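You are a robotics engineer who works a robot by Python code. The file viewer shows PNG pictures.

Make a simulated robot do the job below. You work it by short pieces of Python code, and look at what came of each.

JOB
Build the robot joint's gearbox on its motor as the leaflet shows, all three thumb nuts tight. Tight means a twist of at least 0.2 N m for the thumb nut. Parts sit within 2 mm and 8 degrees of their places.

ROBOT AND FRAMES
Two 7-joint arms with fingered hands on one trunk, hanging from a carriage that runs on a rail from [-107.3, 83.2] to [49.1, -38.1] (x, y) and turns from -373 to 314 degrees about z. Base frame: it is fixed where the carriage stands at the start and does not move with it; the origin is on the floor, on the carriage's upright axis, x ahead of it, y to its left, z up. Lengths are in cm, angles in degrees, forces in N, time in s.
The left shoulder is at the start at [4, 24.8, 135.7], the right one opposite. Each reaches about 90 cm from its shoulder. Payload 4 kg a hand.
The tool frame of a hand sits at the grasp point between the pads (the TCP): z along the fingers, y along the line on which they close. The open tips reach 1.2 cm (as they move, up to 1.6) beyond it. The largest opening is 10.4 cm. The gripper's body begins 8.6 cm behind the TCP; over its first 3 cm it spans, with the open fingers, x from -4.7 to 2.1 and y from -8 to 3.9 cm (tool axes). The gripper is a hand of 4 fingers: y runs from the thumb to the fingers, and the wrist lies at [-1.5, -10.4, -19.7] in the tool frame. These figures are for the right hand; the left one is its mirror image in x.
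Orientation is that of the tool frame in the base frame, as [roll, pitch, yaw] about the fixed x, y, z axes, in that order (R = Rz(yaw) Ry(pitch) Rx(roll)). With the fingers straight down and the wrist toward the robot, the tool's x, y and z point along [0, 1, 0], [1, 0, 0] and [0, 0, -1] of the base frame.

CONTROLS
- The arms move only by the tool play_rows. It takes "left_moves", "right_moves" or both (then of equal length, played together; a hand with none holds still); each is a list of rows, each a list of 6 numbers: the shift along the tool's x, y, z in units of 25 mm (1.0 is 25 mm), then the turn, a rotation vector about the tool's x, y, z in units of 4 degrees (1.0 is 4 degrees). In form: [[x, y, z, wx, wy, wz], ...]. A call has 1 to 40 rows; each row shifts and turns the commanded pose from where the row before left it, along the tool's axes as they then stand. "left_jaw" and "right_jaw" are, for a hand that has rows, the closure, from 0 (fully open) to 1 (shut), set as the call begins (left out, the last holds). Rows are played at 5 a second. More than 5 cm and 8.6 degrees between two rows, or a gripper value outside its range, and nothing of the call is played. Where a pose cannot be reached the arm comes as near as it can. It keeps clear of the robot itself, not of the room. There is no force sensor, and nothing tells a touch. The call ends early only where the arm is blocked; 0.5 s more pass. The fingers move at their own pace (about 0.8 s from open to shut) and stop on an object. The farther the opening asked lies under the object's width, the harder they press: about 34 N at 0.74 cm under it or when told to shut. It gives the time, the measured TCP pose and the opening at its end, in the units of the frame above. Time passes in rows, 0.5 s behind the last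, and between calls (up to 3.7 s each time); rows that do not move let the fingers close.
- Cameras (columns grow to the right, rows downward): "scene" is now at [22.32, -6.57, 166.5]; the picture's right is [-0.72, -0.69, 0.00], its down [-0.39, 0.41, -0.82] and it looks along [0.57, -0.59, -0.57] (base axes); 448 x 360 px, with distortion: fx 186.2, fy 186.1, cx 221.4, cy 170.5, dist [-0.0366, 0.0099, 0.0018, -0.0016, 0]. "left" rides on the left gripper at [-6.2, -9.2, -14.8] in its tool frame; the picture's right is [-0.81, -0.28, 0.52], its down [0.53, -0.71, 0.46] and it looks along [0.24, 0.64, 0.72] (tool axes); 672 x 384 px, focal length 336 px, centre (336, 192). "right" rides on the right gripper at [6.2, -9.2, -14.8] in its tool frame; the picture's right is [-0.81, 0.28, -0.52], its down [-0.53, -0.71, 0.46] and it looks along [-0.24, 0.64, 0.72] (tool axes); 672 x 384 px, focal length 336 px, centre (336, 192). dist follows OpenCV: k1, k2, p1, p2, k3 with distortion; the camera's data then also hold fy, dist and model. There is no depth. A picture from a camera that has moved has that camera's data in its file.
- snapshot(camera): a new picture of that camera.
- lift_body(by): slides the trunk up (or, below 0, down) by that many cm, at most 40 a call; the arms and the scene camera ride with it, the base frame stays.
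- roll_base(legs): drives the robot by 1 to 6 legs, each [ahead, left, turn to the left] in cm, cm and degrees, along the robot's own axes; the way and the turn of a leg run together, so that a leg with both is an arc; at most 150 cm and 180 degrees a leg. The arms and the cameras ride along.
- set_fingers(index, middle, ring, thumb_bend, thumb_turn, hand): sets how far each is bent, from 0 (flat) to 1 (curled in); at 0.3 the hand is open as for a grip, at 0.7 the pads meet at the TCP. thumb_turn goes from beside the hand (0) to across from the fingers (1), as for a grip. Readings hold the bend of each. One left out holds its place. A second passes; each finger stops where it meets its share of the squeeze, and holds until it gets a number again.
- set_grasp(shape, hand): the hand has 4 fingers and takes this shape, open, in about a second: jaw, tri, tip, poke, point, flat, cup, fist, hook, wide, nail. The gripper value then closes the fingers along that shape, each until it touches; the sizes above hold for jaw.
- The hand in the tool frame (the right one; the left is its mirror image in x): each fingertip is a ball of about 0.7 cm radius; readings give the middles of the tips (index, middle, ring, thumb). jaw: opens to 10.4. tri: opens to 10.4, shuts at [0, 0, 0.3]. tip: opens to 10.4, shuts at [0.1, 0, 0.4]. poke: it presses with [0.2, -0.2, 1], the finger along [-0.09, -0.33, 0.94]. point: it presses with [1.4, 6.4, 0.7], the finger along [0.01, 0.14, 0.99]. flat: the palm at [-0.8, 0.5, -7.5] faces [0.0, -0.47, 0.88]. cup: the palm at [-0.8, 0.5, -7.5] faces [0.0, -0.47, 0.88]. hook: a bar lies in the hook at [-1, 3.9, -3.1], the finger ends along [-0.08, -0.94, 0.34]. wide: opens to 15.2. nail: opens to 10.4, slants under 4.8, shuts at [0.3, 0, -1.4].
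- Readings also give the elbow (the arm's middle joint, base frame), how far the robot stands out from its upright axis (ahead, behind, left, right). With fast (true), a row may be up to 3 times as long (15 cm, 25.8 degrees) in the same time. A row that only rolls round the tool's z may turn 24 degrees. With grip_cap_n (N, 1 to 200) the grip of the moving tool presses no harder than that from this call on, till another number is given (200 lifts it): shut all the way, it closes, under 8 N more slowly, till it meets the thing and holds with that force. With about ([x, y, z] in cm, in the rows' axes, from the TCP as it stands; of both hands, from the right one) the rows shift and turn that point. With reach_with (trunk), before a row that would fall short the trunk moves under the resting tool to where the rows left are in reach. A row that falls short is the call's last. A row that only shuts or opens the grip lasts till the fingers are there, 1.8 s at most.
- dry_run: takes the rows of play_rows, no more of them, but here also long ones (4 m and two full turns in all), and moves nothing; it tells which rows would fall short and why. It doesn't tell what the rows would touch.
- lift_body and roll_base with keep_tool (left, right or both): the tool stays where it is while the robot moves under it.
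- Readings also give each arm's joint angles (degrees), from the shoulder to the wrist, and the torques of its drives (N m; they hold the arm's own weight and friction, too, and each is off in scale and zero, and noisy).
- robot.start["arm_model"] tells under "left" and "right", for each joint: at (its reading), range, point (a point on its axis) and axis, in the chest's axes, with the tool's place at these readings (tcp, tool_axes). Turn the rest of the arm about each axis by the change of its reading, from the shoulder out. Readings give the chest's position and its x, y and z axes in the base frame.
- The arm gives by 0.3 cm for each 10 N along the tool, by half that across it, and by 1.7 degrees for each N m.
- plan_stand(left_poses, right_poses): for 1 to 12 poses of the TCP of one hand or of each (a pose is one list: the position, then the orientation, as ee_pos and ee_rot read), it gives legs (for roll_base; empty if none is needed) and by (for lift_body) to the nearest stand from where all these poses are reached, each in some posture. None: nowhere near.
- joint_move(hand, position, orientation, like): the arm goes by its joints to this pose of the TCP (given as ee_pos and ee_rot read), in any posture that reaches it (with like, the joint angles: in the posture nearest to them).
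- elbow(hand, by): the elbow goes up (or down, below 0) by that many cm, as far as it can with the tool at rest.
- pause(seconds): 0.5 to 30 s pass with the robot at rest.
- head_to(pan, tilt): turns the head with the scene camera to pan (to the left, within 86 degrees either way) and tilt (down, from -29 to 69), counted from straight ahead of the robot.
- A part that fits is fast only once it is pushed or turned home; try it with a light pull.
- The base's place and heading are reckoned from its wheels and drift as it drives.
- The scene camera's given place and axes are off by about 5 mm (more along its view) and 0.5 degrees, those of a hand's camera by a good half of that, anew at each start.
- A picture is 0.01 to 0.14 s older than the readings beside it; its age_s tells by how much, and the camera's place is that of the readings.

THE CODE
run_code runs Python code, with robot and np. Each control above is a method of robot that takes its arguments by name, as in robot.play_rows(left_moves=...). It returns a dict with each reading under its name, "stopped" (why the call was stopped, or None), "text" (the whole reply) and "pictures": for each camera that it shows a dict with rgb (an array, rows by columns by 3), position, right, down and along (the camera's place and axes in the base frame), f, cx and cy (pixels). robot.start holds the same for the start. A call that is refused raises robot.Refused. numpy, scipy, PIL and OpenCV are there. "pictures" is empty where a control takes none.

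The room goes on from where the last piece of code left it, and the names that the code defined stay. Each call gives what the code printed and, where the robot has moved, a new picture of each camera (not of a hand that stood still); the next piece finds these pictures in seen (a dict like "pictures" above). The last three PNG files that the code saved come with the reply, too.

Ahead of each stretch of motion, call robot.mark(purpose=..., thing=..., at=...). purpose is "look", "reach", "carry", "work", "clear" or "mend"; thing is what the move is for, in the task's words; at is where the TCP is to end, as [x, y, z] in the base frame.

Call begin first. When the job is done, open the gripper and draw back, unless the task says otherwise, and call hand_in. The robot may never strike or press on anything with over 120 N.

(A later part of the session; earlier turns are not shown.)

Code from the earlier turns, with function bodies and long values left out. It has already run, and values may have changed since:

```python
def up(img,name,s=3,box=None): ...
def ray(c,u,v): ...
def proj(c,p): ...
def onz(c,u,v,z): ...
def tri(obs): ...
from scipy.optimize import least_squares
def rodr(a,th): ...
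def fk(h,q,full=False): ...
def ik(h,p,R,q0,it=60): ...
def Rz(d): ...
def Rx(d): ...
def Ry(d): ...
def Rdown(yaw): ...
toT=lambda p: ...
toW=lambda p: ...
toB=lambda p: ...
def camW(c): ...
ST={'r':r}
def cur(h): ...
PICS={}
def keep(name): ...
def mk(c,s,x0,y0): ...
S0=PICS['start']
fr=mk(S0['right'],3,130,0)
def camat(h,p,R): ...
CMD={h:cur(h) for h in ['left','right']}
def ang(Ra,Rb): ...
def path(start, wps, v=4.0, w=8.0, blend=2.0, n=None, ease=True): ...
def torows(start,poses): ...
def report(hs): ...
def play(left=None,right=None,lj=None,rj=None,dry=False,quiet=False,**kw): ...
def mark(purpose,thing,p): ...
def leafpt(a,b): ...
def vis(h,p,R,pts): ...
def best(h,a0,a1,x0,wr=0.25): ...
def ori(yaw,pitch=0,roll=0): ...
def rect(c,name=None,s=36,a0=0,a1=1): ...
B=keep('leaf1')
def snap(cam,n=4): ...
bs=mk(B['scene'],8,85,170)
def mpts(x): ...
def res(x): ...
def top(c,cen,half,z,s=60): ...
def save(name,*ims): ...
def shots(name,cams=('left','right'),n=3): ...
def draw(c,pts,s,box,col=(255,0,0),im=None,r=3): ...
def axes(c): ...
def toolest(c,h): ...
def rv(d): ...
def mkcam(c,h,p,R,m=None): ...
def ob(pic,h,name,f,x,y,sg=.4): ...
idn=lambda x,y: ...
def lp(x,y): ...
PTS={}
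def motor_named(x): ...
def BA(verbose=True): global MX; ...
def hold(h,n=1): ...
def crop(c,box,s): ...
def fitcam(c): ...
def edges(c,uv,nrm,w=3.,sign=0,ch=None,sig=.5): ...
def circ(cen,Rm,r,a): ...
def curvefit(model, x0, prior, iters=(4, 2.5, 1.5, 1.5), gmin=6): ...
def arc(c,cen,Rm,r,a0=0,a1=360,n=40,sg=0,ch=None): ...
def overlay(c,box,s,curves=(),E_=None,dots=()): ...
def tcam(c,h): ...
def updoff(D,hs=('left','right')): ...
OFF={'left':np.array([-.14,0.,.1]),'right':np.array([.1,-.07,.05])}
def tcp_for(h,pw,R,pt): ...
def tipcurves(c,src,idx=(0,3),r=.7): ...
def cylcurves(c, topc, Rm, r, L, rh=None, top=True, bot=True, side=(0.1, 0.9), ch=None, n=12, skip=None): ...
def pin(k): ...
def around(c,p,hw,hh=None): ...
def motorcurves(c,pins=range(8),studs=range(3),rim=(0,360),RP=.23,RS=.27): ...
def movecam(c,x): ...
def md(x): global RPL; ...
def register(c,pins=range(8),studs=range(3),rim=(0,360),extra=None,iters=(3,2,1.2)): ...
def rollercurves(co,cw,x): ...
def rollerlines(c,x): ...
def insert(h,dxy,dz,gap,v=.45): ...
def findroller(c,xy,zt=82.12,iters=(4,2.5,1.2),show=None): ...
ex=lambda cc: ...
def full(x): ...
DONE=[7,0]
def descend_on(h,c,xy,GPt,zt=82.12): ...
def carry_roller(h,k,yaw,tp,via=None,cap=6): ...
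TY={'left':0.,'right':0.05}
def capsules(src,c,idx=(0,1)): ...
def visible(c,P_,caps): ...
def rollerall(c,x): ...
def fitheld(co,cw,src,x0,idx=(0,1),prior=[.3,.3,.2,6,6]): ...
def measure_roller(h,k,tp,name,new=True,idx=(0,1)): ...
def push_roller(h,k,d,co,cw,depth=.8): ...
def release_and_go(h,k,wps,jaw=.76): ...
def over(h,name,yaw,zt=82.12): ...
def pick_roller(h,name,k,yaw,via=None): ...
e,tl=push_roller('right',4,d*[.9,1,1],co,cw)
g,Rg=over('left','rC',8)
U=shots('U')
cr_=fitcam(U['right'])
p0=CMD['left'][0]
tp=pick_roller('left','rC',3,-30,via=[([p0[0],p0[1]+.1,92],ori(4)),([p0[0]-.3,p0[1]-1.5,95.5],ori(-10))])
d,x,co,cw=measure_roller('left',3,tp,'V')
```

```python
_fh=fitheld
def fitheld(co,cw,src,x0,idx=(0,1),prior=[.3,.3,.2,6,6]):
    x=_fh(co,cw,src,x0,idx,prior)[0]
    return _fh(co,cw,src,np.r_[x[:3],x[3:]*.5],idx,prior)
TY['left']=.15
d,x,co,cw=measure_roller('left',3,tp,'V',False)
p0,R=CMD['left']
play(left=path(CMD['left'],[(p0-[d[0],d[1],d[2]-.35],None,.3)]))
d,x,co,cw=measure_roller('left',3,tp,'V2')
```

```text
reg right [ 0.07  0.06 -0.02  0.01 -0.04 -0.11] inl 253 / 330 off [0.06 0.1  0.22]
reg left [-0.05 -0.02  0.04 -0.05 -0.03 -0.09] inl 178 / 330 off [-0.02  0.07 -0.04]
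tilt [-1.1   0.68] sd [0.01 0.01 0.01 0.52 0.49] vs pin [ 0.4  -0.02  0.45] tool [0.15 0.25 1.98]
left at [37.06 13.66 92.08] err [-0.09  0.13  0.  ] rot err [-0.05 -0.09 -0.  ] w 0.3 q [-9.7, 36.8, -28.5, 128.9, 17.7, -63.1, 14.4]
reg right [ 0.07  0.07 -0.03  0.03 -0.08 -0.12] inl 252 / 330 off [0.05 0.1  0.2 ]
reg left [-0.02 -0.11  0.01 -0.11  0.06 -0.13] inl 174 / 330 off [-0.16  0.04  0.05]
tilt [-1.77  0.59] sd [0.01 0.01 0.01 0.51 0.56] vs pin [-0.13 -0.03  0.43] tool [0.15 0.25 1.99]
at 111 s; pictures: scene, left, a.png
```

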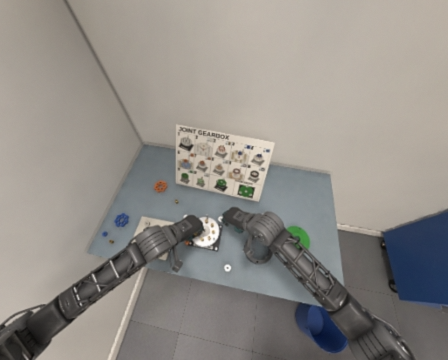

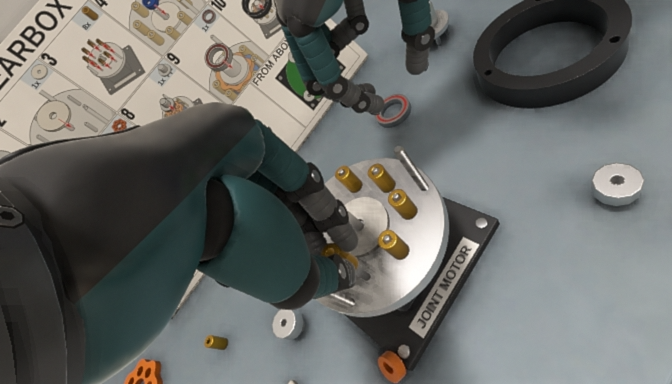

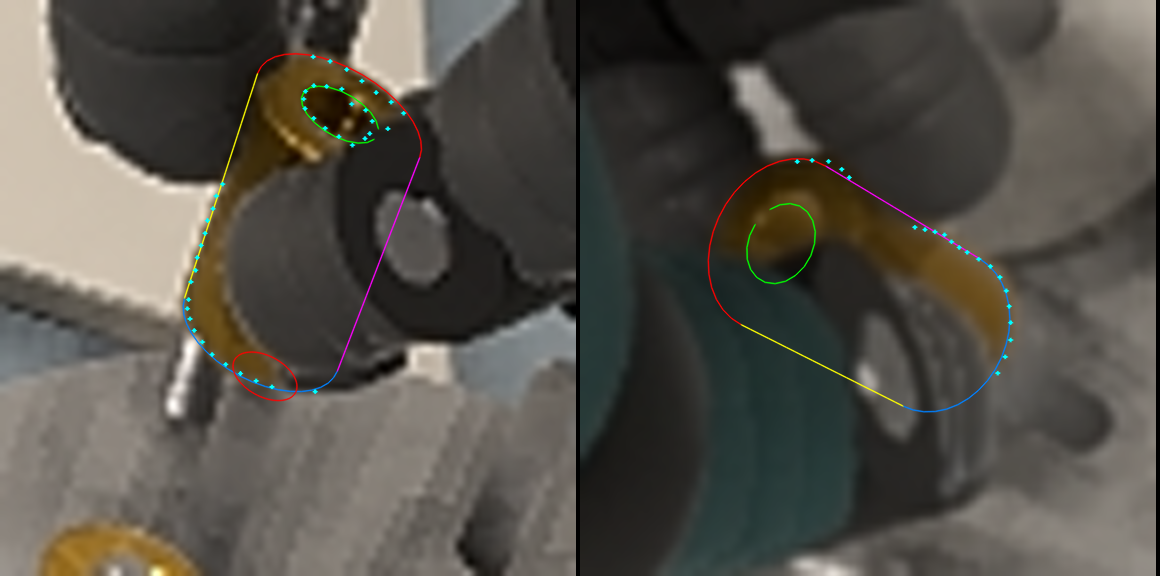

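```python
def soft(d):
    n=np.hypot(*d[:2]);k=max(n-.07,n*.4)/max(n,1e-6);return d*[k,k,1]
e,tl=push_roller('left',3,soft(d),co,cw)
assert e[2]<-.55 and np.hypot(*e[:2])<.2 and np.hypot(*tl)<8
g,Rg=over('left','rA',-35)
release_and_go('left',3,[([41,18,94.5],ori(-32)),(g+[-1,-1,9],Rg),(g+[0,0,6],Rg),(g+[0,0,2.8],Rg)])
tp=pick_roller('left','rA',1,-8,via=[([g[0]-1,g[1]-1,90],ori(-32)),([45,18,95.3],ori(-16))])
d,x,co,cw=measure_roller('left',1,tp,'W')
```

```text
left at [37.14 13.61 90.82] err [-0.07  0.06 -0.03] rot err [-0.05 -0.09 -0.  ] w 0.3 q [-9.9, 36.4, -29.1, 127.0, 17.1, -61.3, 14.0]
now [ 0.06  0.08 -0.86] [ 1.3  -0.07]
left at [51.87 28.24 84.77] err [-0.09  0.04  0.04] rot err [-0.25  0.17 -0.  ] w 2.51 q [9.6, 40.8, -25.6, 90.0, 54.3, -47.6, -21.5]
roller [51.88 28.3  82.12] move [ 0.    0.03 -2.78]
in tool [-0.02  0.01 -0.26]
w 0.3 [[-0.93, 0.85, 0.49], [0.84, 0.88, 0.36], [2.39, -0.68, -5.64], [0.05, -0.93, 0.35]]
left at [42.22 13.74 92.02] err [-0.26  0.14 -0.01] rot err [ 0.18 -0.13 -0.  ] w 0.05 q [-3.5, 26.6, -30.3, 122.7, 1.9, -72.7, 32.2]
[[-0.99, 0.68, 0.44], [0.98, 0.92, 0.27], [2.46, -0.43, -6.44], [0.07, -0.74, 0.31]]
reg right [ 0.06  0.05 -0.02  0.08 -0.07 -0.11] inl 255 / 336 off [0.04 0.09 0.21]
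reg left [ 0.1  -0.05  0.01 -0.16  0.2  -0.1 ] inl 241 / 325 off [-0.16  0.09  0.11]
tilt [ 1.13 -1.64] sd [0.02 0.01 0.02 0.61 0.83] vs pin [0.15 0.19 0.49] tool [0.21 0.33 1.95]
at 123 s; pictures: scene, left, b.png, a.png
```

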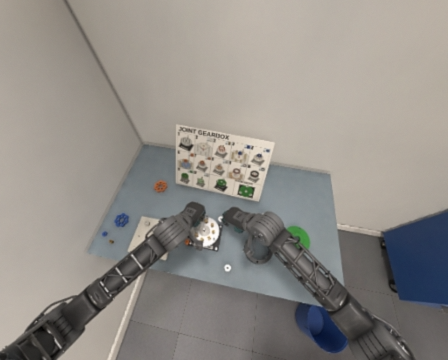

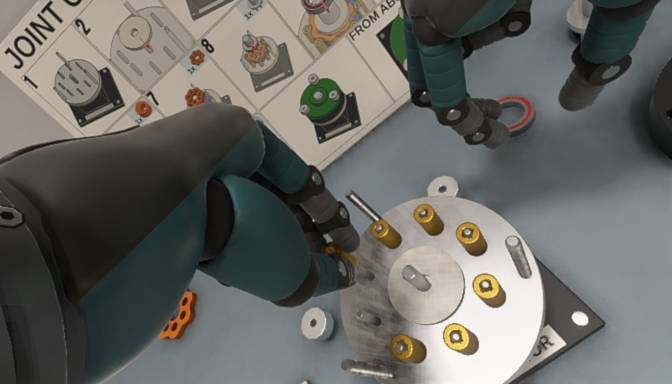

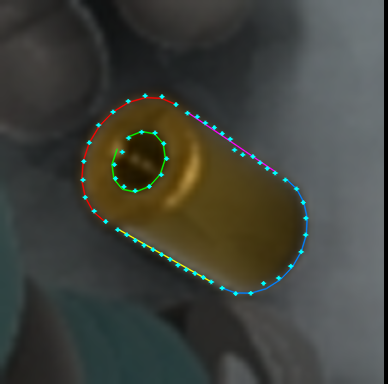

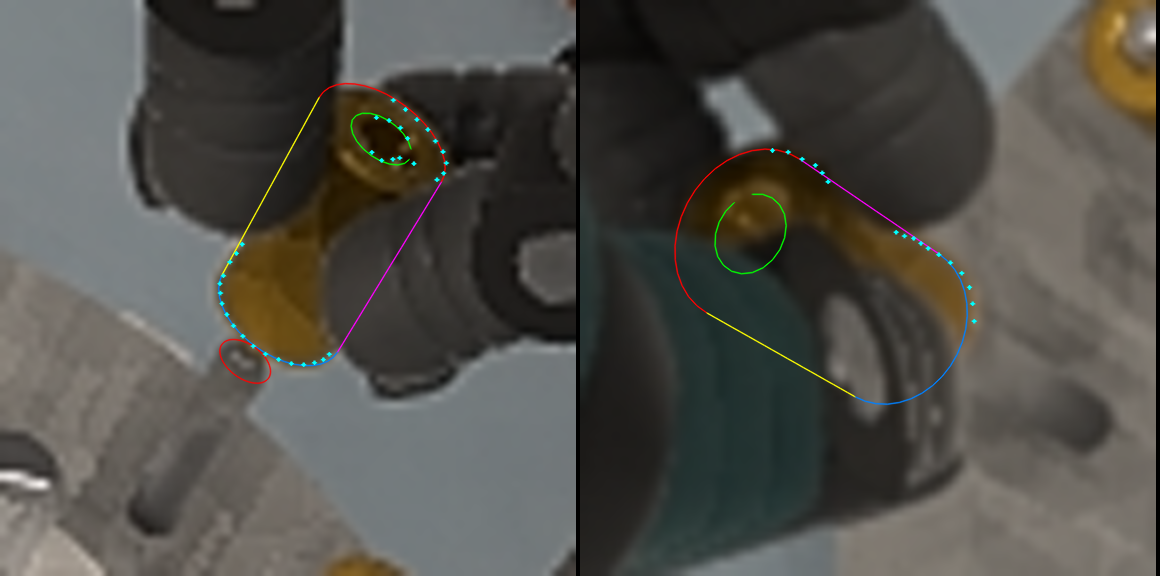

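```python
p0,R=CMD['left']
play(left=path(CMD['left'],[(p0-[.11,.12,.25],None,.3)]))
d,x,co,cw=measure_roller('left',1,tp,'W2')
```

```text
left at [42.15 13.66 91.78] err [-0.22  0.19 -0.  ] rot err [ 0.18 -0.13 -0.  ] w 0.05 q [-3.7, 26.5, -30.5, 122.4, 1.6, -72.4, 32.3]
reg right [ 0.05  0.05 -0.02  0.04 -0.09 -0.11] inl 248 / 336 off [0.04 0.09 0.21]
reg left [ 0.08 -0.08  0.03 -0.08  0.16 -0.08] inl 238 / 326 off [-0.13  0.09  0.08]
tilt [ 1.24 -2.58] sd [0.02 0.01 0.02 0.59 0.71] vs pin [0.06 0.05 0.23] tool [0.19 0.33 1.92]
at 123 s; pictures: scene, a.png
```

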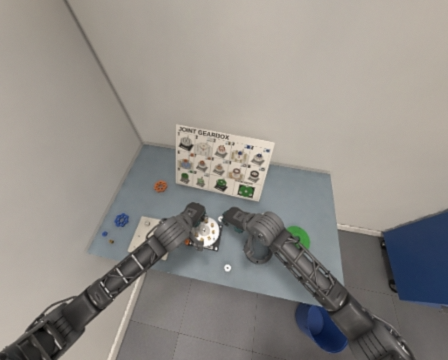

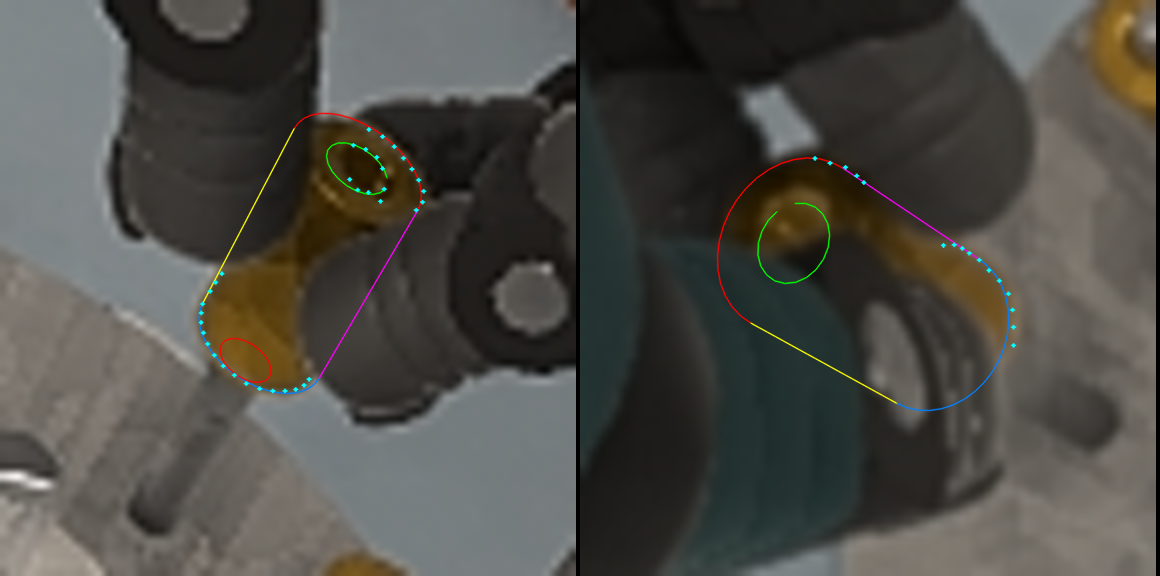

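```python
e,tl=push_roller('left',1,soft(d),co,cw)
print(ST['r']['stands out'],toW(ST['r']['left_elbow']))
sc=snap('scene',6);PICS['sc2']={'scene':sc}
up(sc['rgb'],'b.png',4,(0,0,240,360))
up(S0['left']['rgb'],'c.png',3,(300,0,560,384))
```

```text
left at [42.12 13.57 90.78] err [-0.22  0.12  0.03] rot err [ 0.18 -0.13 -0.  ] w 0.05 q [-4.2, 26.3, -30.8, 120.9, 0.9, -70.7, 32.6]
now [ 0.15  0.17 -1.05] [-0.8   0.21]
[48.9, 9.4, 45.5, 44.5] [  4.55  37.76 105.7 ]
at 125 s; pictures: scene, left, a.png, b.png, c.png
```

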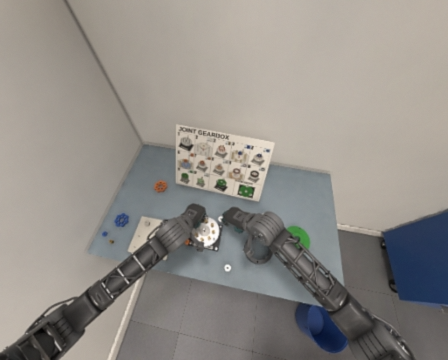

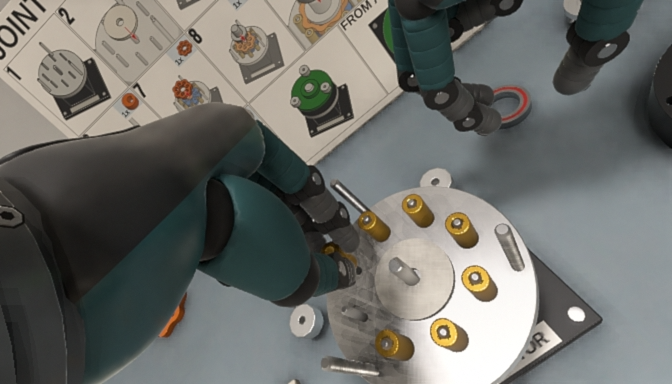

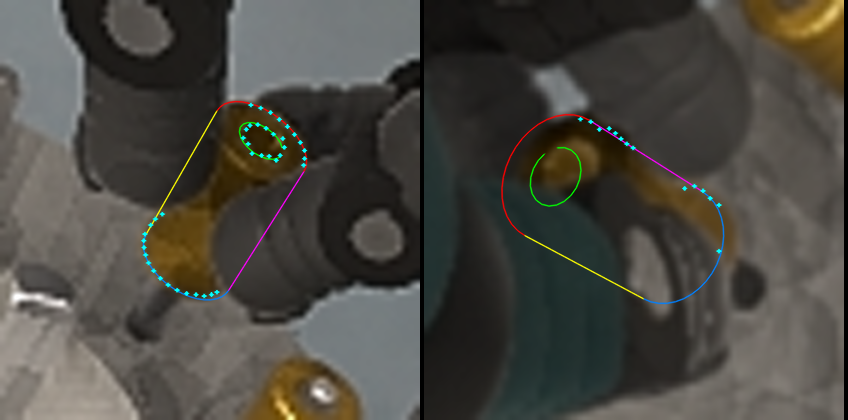

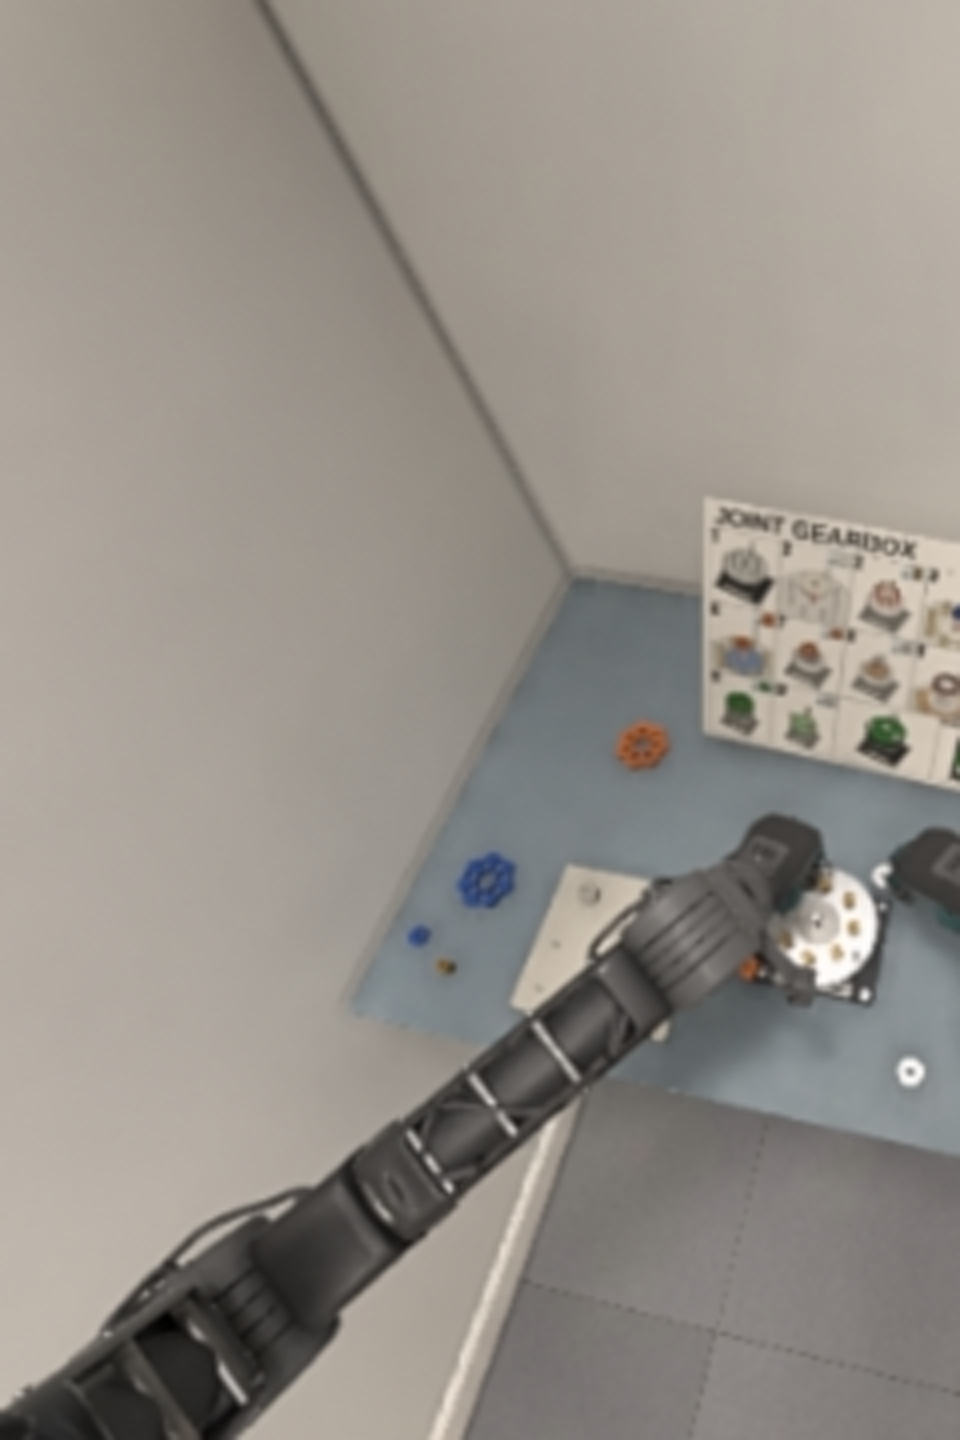

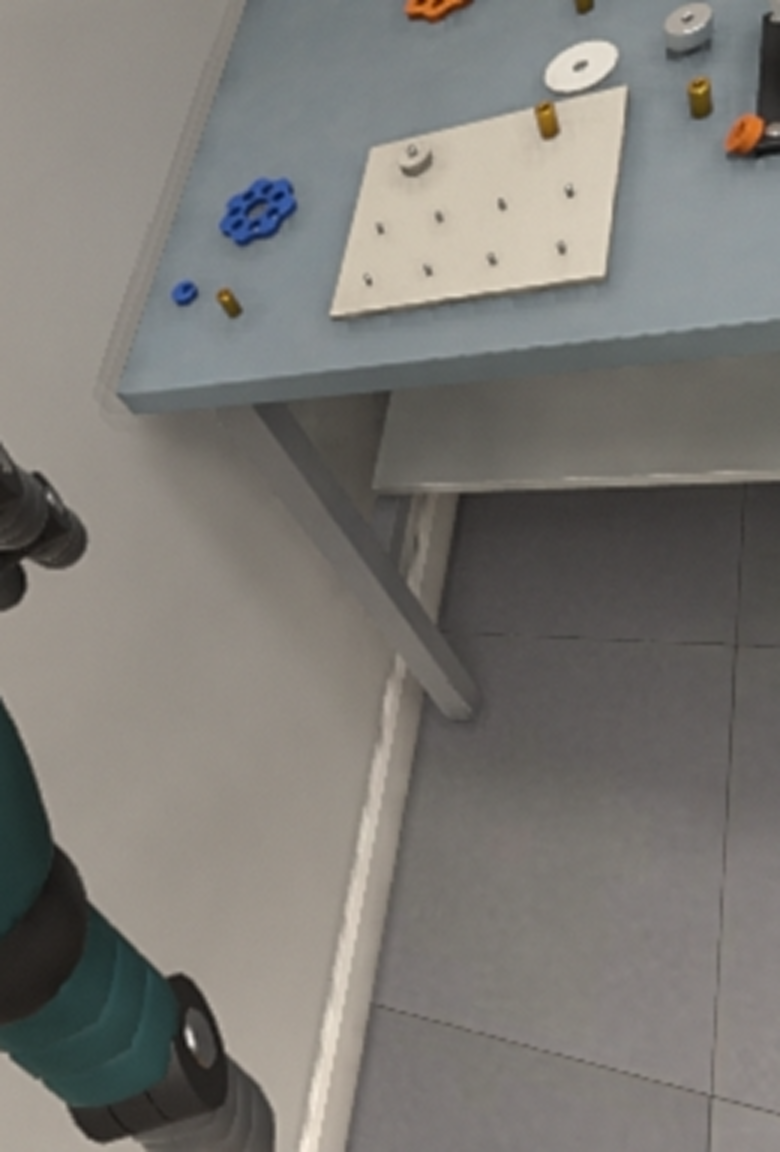

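```python
def resect(c,pairs):
    def mv(x):
        R=rv(x[3:]);return dict(c,position=c['position']+x[:3],right=R@c['right'],down=R@c['down'],along=R@c['along'])
    f=lambda x:np.r_[x/.7,np.concatenate([(proj(mv(x),p)[0]-u[1:])/.3 for p,u in pairs])]
    o=least_squares(f,np.zeros(6));print(o.x,np.abs(o.fun[6:]).max());return mv(o.x)
sB=resect(B['scene'],[(PTS[n],bs(*u)) for n,u in dict(washer=(706,360),nut2=(807,380),nut3=(1086,391),bear=(1246,382),bc=(739,427),boltNR=(1050,629),boltFR=(1085,453),leafBL=(727,104),sh=(956,484),rD=(1160,491),rF=(913,717),rG=(922,803),rE=(1152,682)).items()])
b2=mk(sB,8,85,170);s2=mk(sB,4,0,0)
for n,u,z in [('rH',(212,574),81.1),('bcam',(158,511),80.7),('bdisc',(293,405),80.7),('odisc',(606,131),80.7),('nut1',(1141,783),82.1),('boardNL',(341,653),80.75)]:
    PTS[n]=onz(*b2(*u),z);print(n,PTS[n])
print('table edge',[onz(*s2(*u),80.05) for u in [(353,1012),(573,577)]],'floor',[onz(*s2(*u),0) for u in [(590,1100),(467,1439)]])
o_,d1=ray(*s2(262,0));_,d2=ray(*s2(567,565));print('corner dirs',d1,d2,[o_+d*(82.5-o_[0])/d[0] for d in (d1,d2)])
def chest(): return toW(ST['r']['chest position'])
def armpts(h,q):
    pos,RR_,pts,_=fk(h,q,True);return pts+chest(),pos+chest()
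q0=np.array(ST['r']['left_joint angles'])
def follow(h,q,poses):
    out=[]
    for p,R in poses:
        q,e=ik(h,p-chest(),R,q);out.append((q,e))
    return out
for yaw in [20,40,60,80,100]:
    ps=path(CMD['left'],[([38,35,95],ori(yaw*.6)),([28.5,52,88],ori(yaw)),([28.5,52,82],ori(yaw))])
    F_=follow('left',q0,ps);q,e=F_[-1];pts,_=armpts('left',q);print(yaw,q.round(),round(max(f[1] for f in F_),2),'elbow',pts[3],'wrist',pts[5],'max elbow y',max(armpts('left',f[0])[0][3][1] for f in F_).round(1))
```

```text
[ 0.77 -0.1   0.85 -0.68  0.56 -0.27] 2.6609125881425184
rH [28.84 49.52 81.1 ]
bcam [31.24 54.28 80.7 ]
bdisc [38.19 49.77 80.7 ]
odisc [58.15 38.76 80.7 ]
nut1 [29.27 -0.58 82.1 ]
boardNL [26.69 41.18 80.75]
table edge [array([22.67, 57.45, 80.05]), array([81.89, 58.98, 80.05])] floor [array([17.26, 57.05,  0.  ]), array([-32.2 ,  57.26,   0.  ])]
corner dirs [ 0.69  0.68 -0.23] [ 0.51  0.5  -0.7 ] [array([ 82.5 ,  59.44, 144.78]), array([82.5 , 59.5 , 81.88])]
20 [-51.  40.  19. 109.  24. -32.  33.] 0.01 elbow [-12.87  46.64 118.22] wrist [ 18.17  49.84 101.73] max elbow y 48.0
40 [-45.  31.  19. 112.   7. -46.  51.] 0.02 elbow [-13.25  42.2  114.1 ] wrist [ 19.53  46.42 101.73] max elbow y 44.7
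60 [-38.  24.  17. 112.  -4. -61.  67.] 0.02 elbow [-11.78  38.86 110.81] wrist [ 21.97  43.69 101.73] max elbow y 41.4
80 [-30.  18.  17. 111. -13. -75.  78.] 0.01 elbow [ -8.98  35.65 107.79] wrist [ 25.2   41.96 101.73] max elbow y 38.6
100 [-22.  12.  18. 107. -20. -87.  88.] 0.01 elbow [ -5.1   32.46 105.33] wrist [ 28.83  41.44 101.73] max elbow y 37.8
at 125 s; pictures: none, as the robot has not moved
```

```python
def clearance(h,poses,verbose=True):
    F_=follow(h,np.array(ST['r'][h+'_joint angles']),poses);P_=[armpts(h,f[0])[0] for f in F_]
    print('ik err',round(max(f[1] for f in F_),2),'max elbow y',max(p[3][1] for p in P_).round(1),'max wrist y',max(p[5][1] for p in P_).round(1),'end q',F_[-1][0].round())
PTS['rH'][2]=82.12
g,Rg=over('left','rH',30)
release_and_go('left',1,[([39,22,95],ori(5)),(g+[1,-4,10],ori(28)),(g+[0,-.3,4.5],Rg)])
print(ST['r']['stands out'],toW(ST['r']['left_elbow']))
X=shots('X',n=5);c=fitcam(X['left'])
save('a.png',crop(c,(230,130,500,384),5))
```

```text
left at [28.69 49.04 86.32] err [-0.2  -0.07 -0.05] rot err [ 0.06 -0.31 -0.1 ] w 2.62 q [-51.0, 34.4, 21.2, 120.5, 13.0, -45.8, 45.2]
[48.9, 21.6, 54.5, 44.5] [-14.7   44.18 117.13]
at 130 s; pictures: scene, left, a.png
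```

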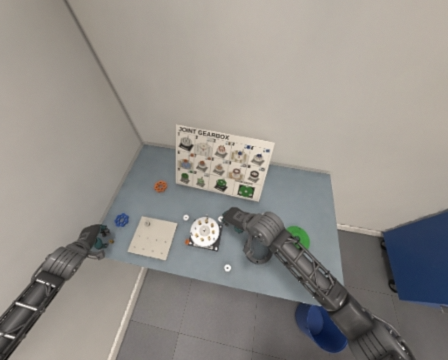

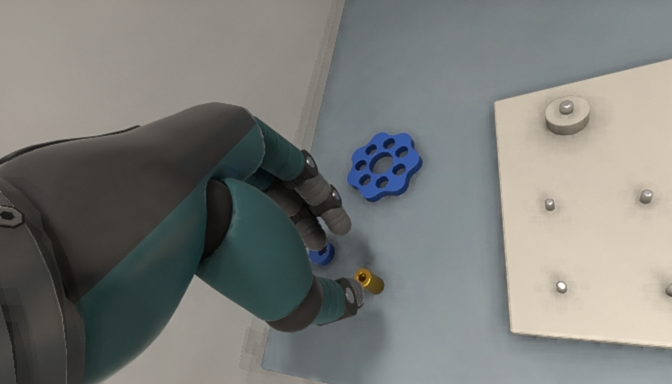

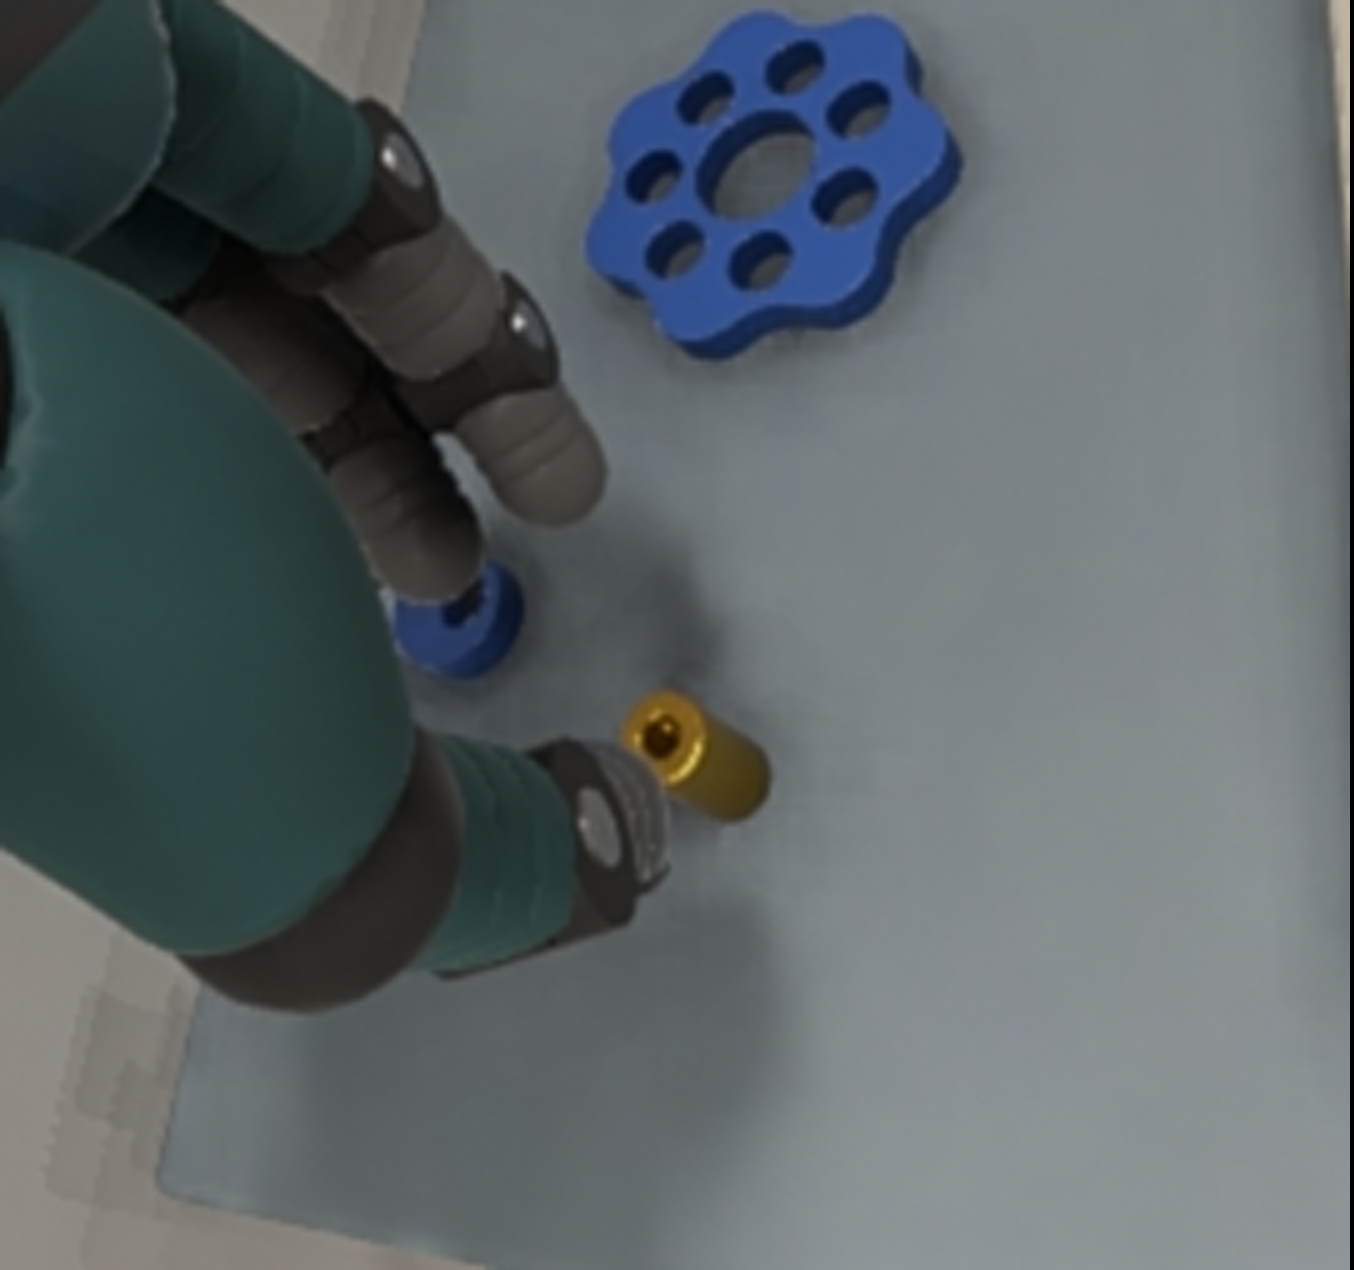

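```python
xl=mk(c,5,230,130)
PTS['rH']=findroller(c,onz(*xl(662,737),82.12));print(PTS['rH'],'edge',onz(*xl(160,1185),80.05),onz(*xl(425,5),80.05))
g,Rg=over('left','rH',30)
TY['left']=.22
tp=pick_roller('left','rH',2,-45,via=[([g[0]+.5,g[1]-2,89],ori(28)),([35,33,95],ori(0)),([39,19,95.3],ori(-35))])
d,x,co,cw=measure_roller('left',2,tp,'Y')
```

```text
[28.8  49.58 82.12] edge [22.56 58.1  80.05] [44.34 58.48 80.05]
roller [28.8  49.58 82.12] move [ 0.01  0.51 -4.42]
in tool [-0.09  0.02 -0.18]
w 0.26 [[-0.92, 0.9, 0.41], [0.86, 0.77, 0.39], [2.49, -0.74, -5.82], [-0.02, -0.99, 0.31]]
left at [39.69 14.73 92.16] err [-0.22 -0.04  0.05] rot err [-0.14 -0.    0.  ] w 0.19 q [2.3, 46.1, -34.1, 122.4, 38.0, -56.2, 0.8]
[[-0.87, 0.69, 0.36], [0.86, 0.61, 0.44], [2.47, -0.42, -6.41], [-0.02, -0.99, 0.31]]
reg right [ 0.05  0.05 -0.01  0.07 -0.05 -0.11] inl 264 / 342 off [0.03 0.09 0.22]
reg left [-0.01 -0.07  0.01 -0.04  0.1  -0.26] inl 195 / 342 off [-0.2  -0.07  0.03]
tilt [2.01 1.43] sd [0.01 0.01 0.01 0.47 0.42] vs pin [-0.24  0.01  0.54] tool [0.02 0.   1.9 ]
at 137 s; pictures: scene, left, b.png, a.png
```

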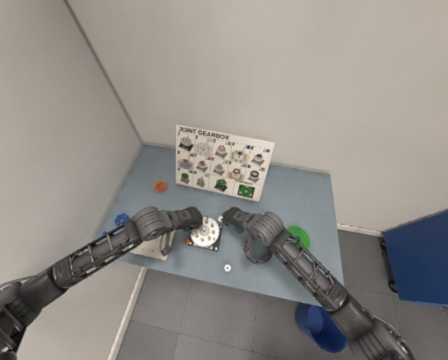

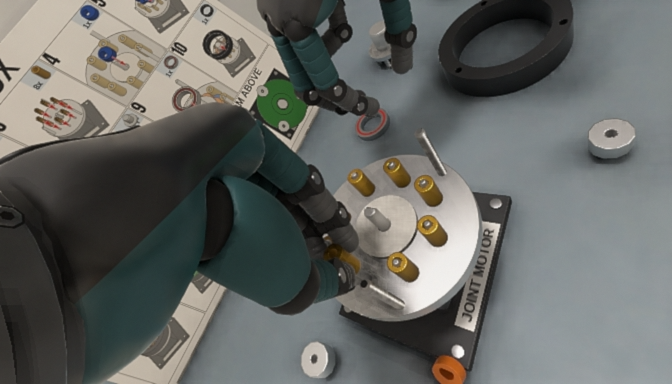

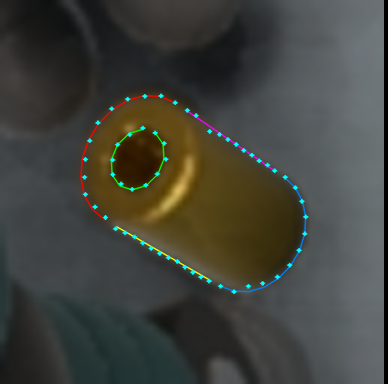

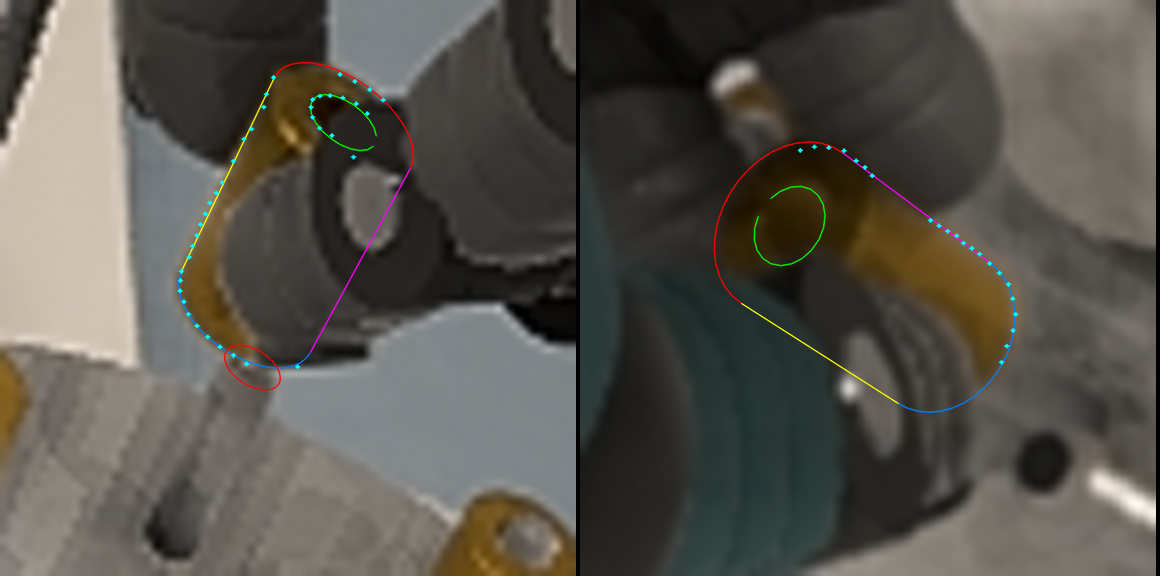

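```python
def nudge(h,d,gap=.25):
    p0,R=CMD[h];e=soft(d)
    play(**{h:path(CMD[h],[(p0-[e[0],e[1],d[2]-gap],None,.3)])},quiet=True)
nudge('left',d)
d,x,co,cw=measure_roller('left',2,tp,'Y2')
if np.hypot(*d[:2])<.11:
    e,tl=push_roller('left',2,soft(d),co,cw)
cX=fitcam(X['left'])
sr=S0['right'];t0=tri([xl(757,165),fr(283,90)]);print(t0)
save('b.png',top(cX,(31.2,54.6),2,80.8,110),top(sr,(31.2,55.2),2.5,80.8,88),top(cX,(38.3,50.2),4,80.8,80))
```

```text
reg right [ 0.06  0.04 -0.01  0.06 -0.04 -0.11] inl 262 / 342 off [0.03 0.08 0.22]
reg left [-0.09 -0.07 -0.03 -0.05  0.06 -0.24] inl 194 / 342 off [-0.15 -0.01  0.03]
tilt [2.65 1.36] sd [0.01 0.01 0.01 0.48 0.43] vs pin [-0.02  0.07  0.24] tool [ 0.03 -0.    1.91]
left at [40.02 14.71 90.68] err [-0.07 -0.02 -0.1 ] rot err [-0.14 -0.    0.  ] w 0.19 q [2.2, 45.4, -34.8, 120.3, 37.6, -54.6, -0.2]
now [-0.01  0.04 -0.79] [1.19 1.14]
(array([39.27, 50.68, 79.44]), [0.05, 0.05])
at 140 s; pictures: scene, left, a.png, b.png
```

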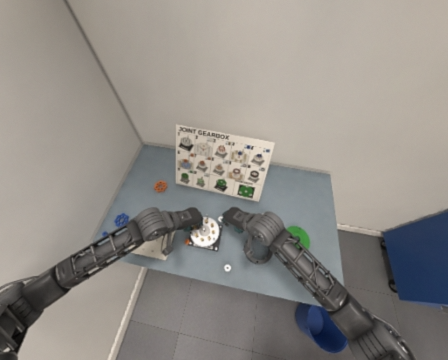

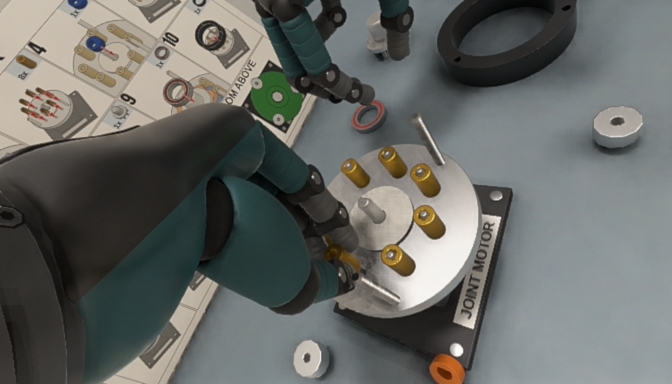

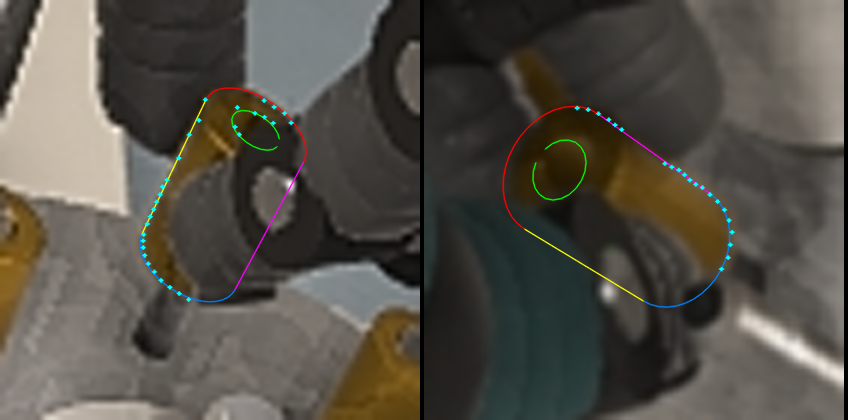

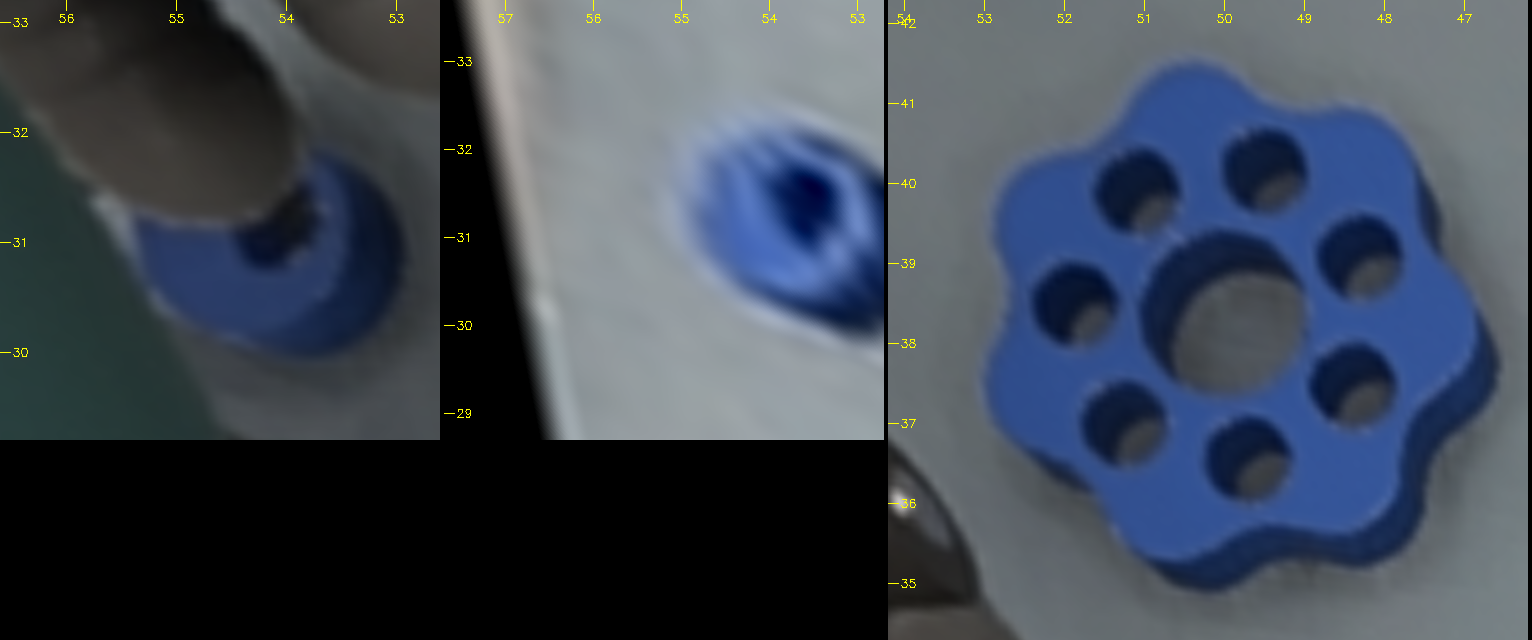

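```python
def roll(R,rho): return R@Ry(rho)   # about the tool's y (pinch) axis
print(roll(ori(0),20)@[0,0,-1])
ch0=chest();q0=np.array(ST['r']['left_joint angles'])
for rho in [0,20]:
  for up_ in [0,7,14,20]:
    q=q0.copy();y=-45
    while y<200:
        q2,e=ik('left',np.array([40,11,89.5])-ch0-[0,0,up_],roll(ori(y+5),rho),q)
        if e>.1: break
        q=q2;y+=5
    print(rho,up_,y,q.round())
for yaw,rho in [(10,15),(0,20),(-10,22),(-20,28)]:
    ps=path(CMD['left'],[([38,35,95],roll(ori(yaw),rho*.6)),([31.1,52,88],roll(ori(yaw),rho)),([31.15,54.4,79.8],roll(ori(yaw),rho))]);print(yaw,rho,end=' ');clearance('left',ps)
```

```text
[ 0.   -0.34  0.94]
0 0 100 [   0.  -22.  -19.   93.  -57. -114.  106.]
0 7 120 [   7.  -22.  -12.   75.  -47. -114.  131.]
0 14 160 [  20.  -22.    6.   51.  -30. -109.  170.]
0 20 155 [ 32. -22.  24.  23. -45. -91. 171.]
20 0 70 [   4.  -19.  -22.   88.  -57. -114.   73.]
20 7 90 [  11.  -22.  -12.   70.  -51. -113.   95.]
20 14 185 [  21.  -22.   26.   58.  -15. -110.  170.]
20 20 100 [ 37. -21.   6.  10. -46. -88. 126.]
10 15 ik err 0.01 max elbow y 51.2 max wrist y 49.0 end q [-43.  50.   7. 102.   5. -33.  41.]
0 20 ik err 0.02 max elbow y 52.7 max wrist y 49.1 end q [-45.  52.   5. 102.   1. -29.  38.]
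-10 22 ik err 0.02 max elbow y 54.0 max wrist y 50.3 end q [-47.  54.   6. 101.   2. -21.  30.]
-20 28 ik err 0.01 max elbow y 55.0 max wrist y 50.5 end q [-48.  53.   6. 100.  -4. -15.  24.]
at 140 s; pictures: none, as the robot has not moved
```

```python
mark('clear','roller',CMD['left'][0]+[0,3,4])
play(left=hold('left'),lj=.76,quiet=True);DONE.append(2)
p0,R=CMD['left']
play(left=path(CMD['left'],[(p0+[0,0,3.6],None,2),([38.5,22,95],ori(-25))],v=3.5),quiet=True)
ST['r']=robot.set_grasp(shape='nail',hand='left')
Rg=roll(ori(20),22);PTS['bcam']=np.array([31.15,54.4,80.85])
NP=np.array([0,-.05,-.6])   # table-level point between the nails, tool frame
g=tcp_for('left',[31.15,54.4,80.05],Rg,NP)
mark('reach','blue cam',g)
pl=path(CMD['left'],[([34,38,93],roll(ori(12),12)),(g+Rg@[0,0,-9]+[0,-1,0],Rg),(g+Rg@[0,0,-4.5],Rg,2)],v=3.5)
clearance('left',pl)
play(left=pl,lj=.66);print(ST['r']['stands out'],toW(ST['r']['left_elbow']),ST['r']['left_fingertips'])
Z=shots('Z',n=6);c=fitcam(Z['left'])
save('a.png',crop(Z['right'],(130,20,370,230),3),top(c,(31.2,54.4),2.5,80.85,126))
```

```text
ik err 0.01 max elbow y 51.2 max wrist y 43.7 end q [-40.  50.   4. 111.  -4. -54.  51.]
left at [31.72 52.88 83.54] err [-0.08 -0.09 -0.08] rot err [-0.22  0.02 -0.26] w 3.61 q [-40.2, 48.7, 4.9, 111.4, -3.3, -54.1, 49.4]
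[48.9, 14.7, 57.0, 44.5] [ -7.45  49.39 117.45] [[-0.23, 2.48, -1.34], [0.88, -0.44, -4.72], [2.52, -0.68, -5.53], [-0.13, -2.59, -1.47]]
at 147 s; pictures: scene, left, a.png
```

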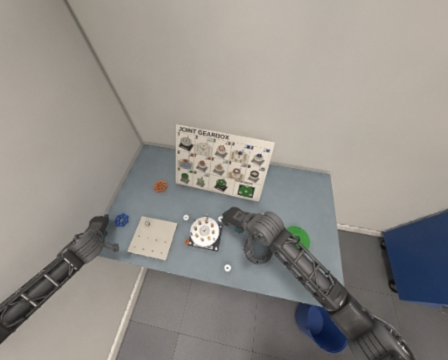

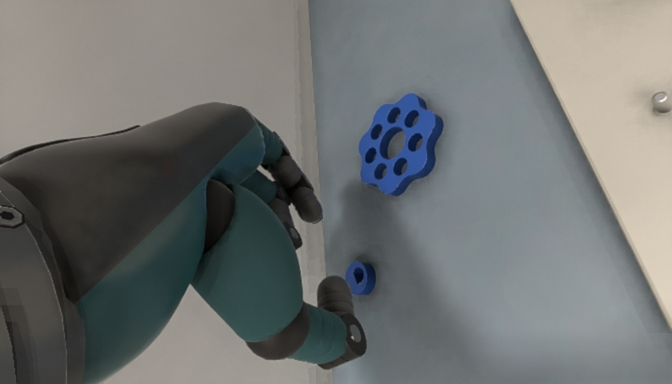

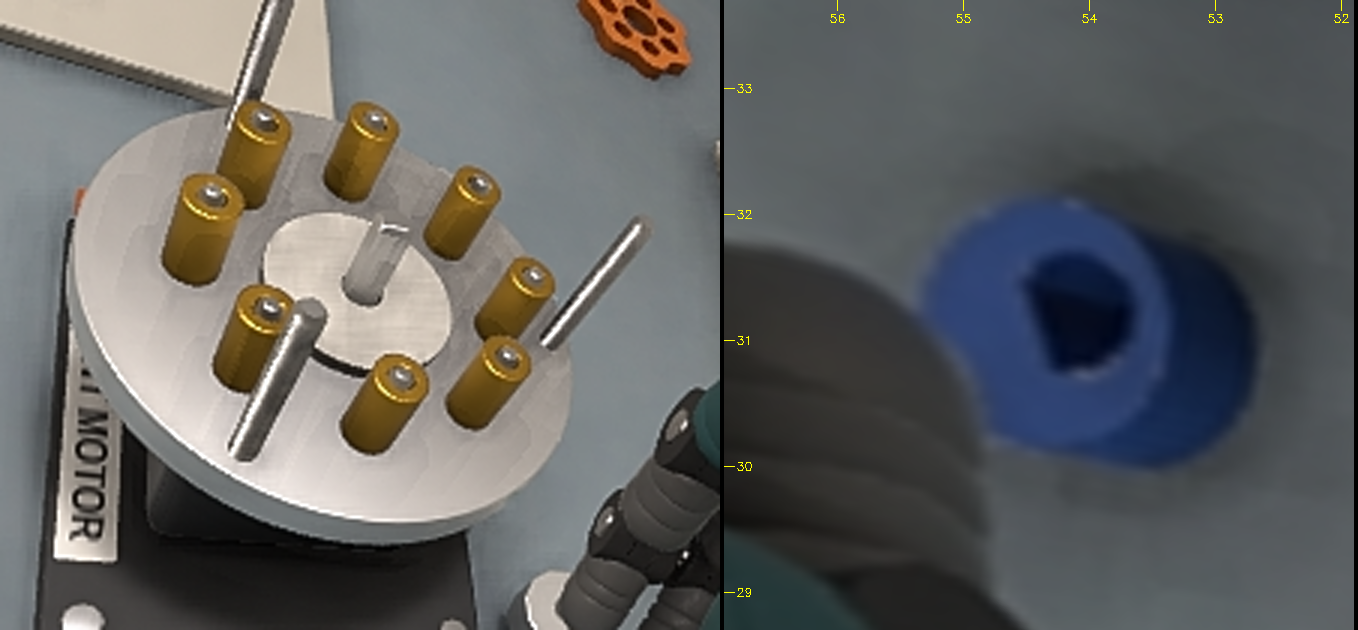

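```python
def camcurves(c,x,dim,side=True,n=24):
    # x: top centre(3), tilt x,y, heading of the flat ; dim: Rc,T,rh,fd,ecc (ecc>0: body toward the flat)
    Rc,T,rh,fd,ec=dim;Rm=rv([x[3],x[4],0])@Rz(x[5]);tp=np.array(x[:3]);hc=tp-Rm[:,0]*ec
    a=np.degrees(np.arccos(fd/rh));s=np.linspace(-.8,.8,8)[:,None]*rh*np.sin(np.radians(a));fl_=hc+Rm[:,0]*fd+s*Rm[:,1]
    out=[arc(c,tp,Rm,Rc,0,350,n+12),arc(c,hc,Rm,rh,a+8,352-a,14),(c,fl_,fl_+.01*Rm[:,1],0,None)]
    if side: out+=cylcurves(c,tp,Rm,Rc,T,top=False,side=(.2,.8),n=12)[:1]
    return out
def masked(cv,caps):
    out=[]
    for k in cv:
        m=visible(k[0],k[1],caps)
        if m.any(): out.append(m)
        else: out.append(None)
    return out
def applym(cv,ms): return [(k[0],k[1][m],k[2][m],*k[3:]) for k,m in zip(cv,ms) if m is not None]
def nailcaps(src,c):
    T=src['tips'];W_=lambda v:c['p']+c['R']@np.array(v)
    return [(W_(T[0]),W_(T[0]+[0,1.5,-.1]),.7),(W_(T[0]+[0,1.5,-.1]),W_(T[0]+[0,3.2,-1.9]),.8),(W_(T[3]),W_(T[3]+[0,-2,-1.2]),.85),(W_(T[3]+[0,-2,-1.2]),W_(T[3]+[0,-2,-4.5]),1.1)]
cD=[.98,.8,.48,.3,.25]
mdf=lambda y:camcurves(c,[y[0],y[1],80.05+y[4],0,0,y[2]],y[3:])
y0=np.r_[31.15,54.35,110,cD];ms=masked(mdf(y0),nailcaps(Z['left'],c))
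y,sd,E_=curvefit(lambda y:applym(mdf(y),ms),y0,[.5,.5,20,.1,.1,.05,.1,.1],(2.5,1.5,1),gmin=2);print(y,sd);cD=y[3:];BC=y
i1=overlay(c,around(c,[y[0],y[1],80.5],28),10,[k[1] for k in mdf(y)],E_)
cX=fitcam(X['left']);save('a.png',i1,overlay(cX,around(cX,[y[0],y[1],80.5],28),10,[k[1] for k in camcurves(cX,[y[0],y[1],80.05+y[4],0,0,y[2]],cD)]))
print('table edge',onz(c,316.5,100,80.05),onz(c,325,250,80.05))
mark('reach','blue cam',g)
ST['r']=robot.elbow(hand='left',by=-4);report(['left']);print(ST['r']['stands out'],toW(ST['r']['left_elbow']))
```

```text
[ 31.15  54.42 111.43   0.99   0.74   0.47   0.31   0.25] [0.01 0.02 2.44 0.01 0.02 0.01 0.02 0.02]
table edge [48.26 58.12 80.05] [34.02 58.21 80.05]
left at [31.73 52.91 83.59] err [-0.07 -0.05 -0.03] rot err [-0.22  0.02 -0.26] w 3.61 q [-37.9, 36.2, 11.1, 111.5, -3.5, -53.4, 34.7]
[48.9, 16.3, 56.6, 44.5] [ -9.4   44.54 113.58]
at 148 s; pictures: scene, a.png
```

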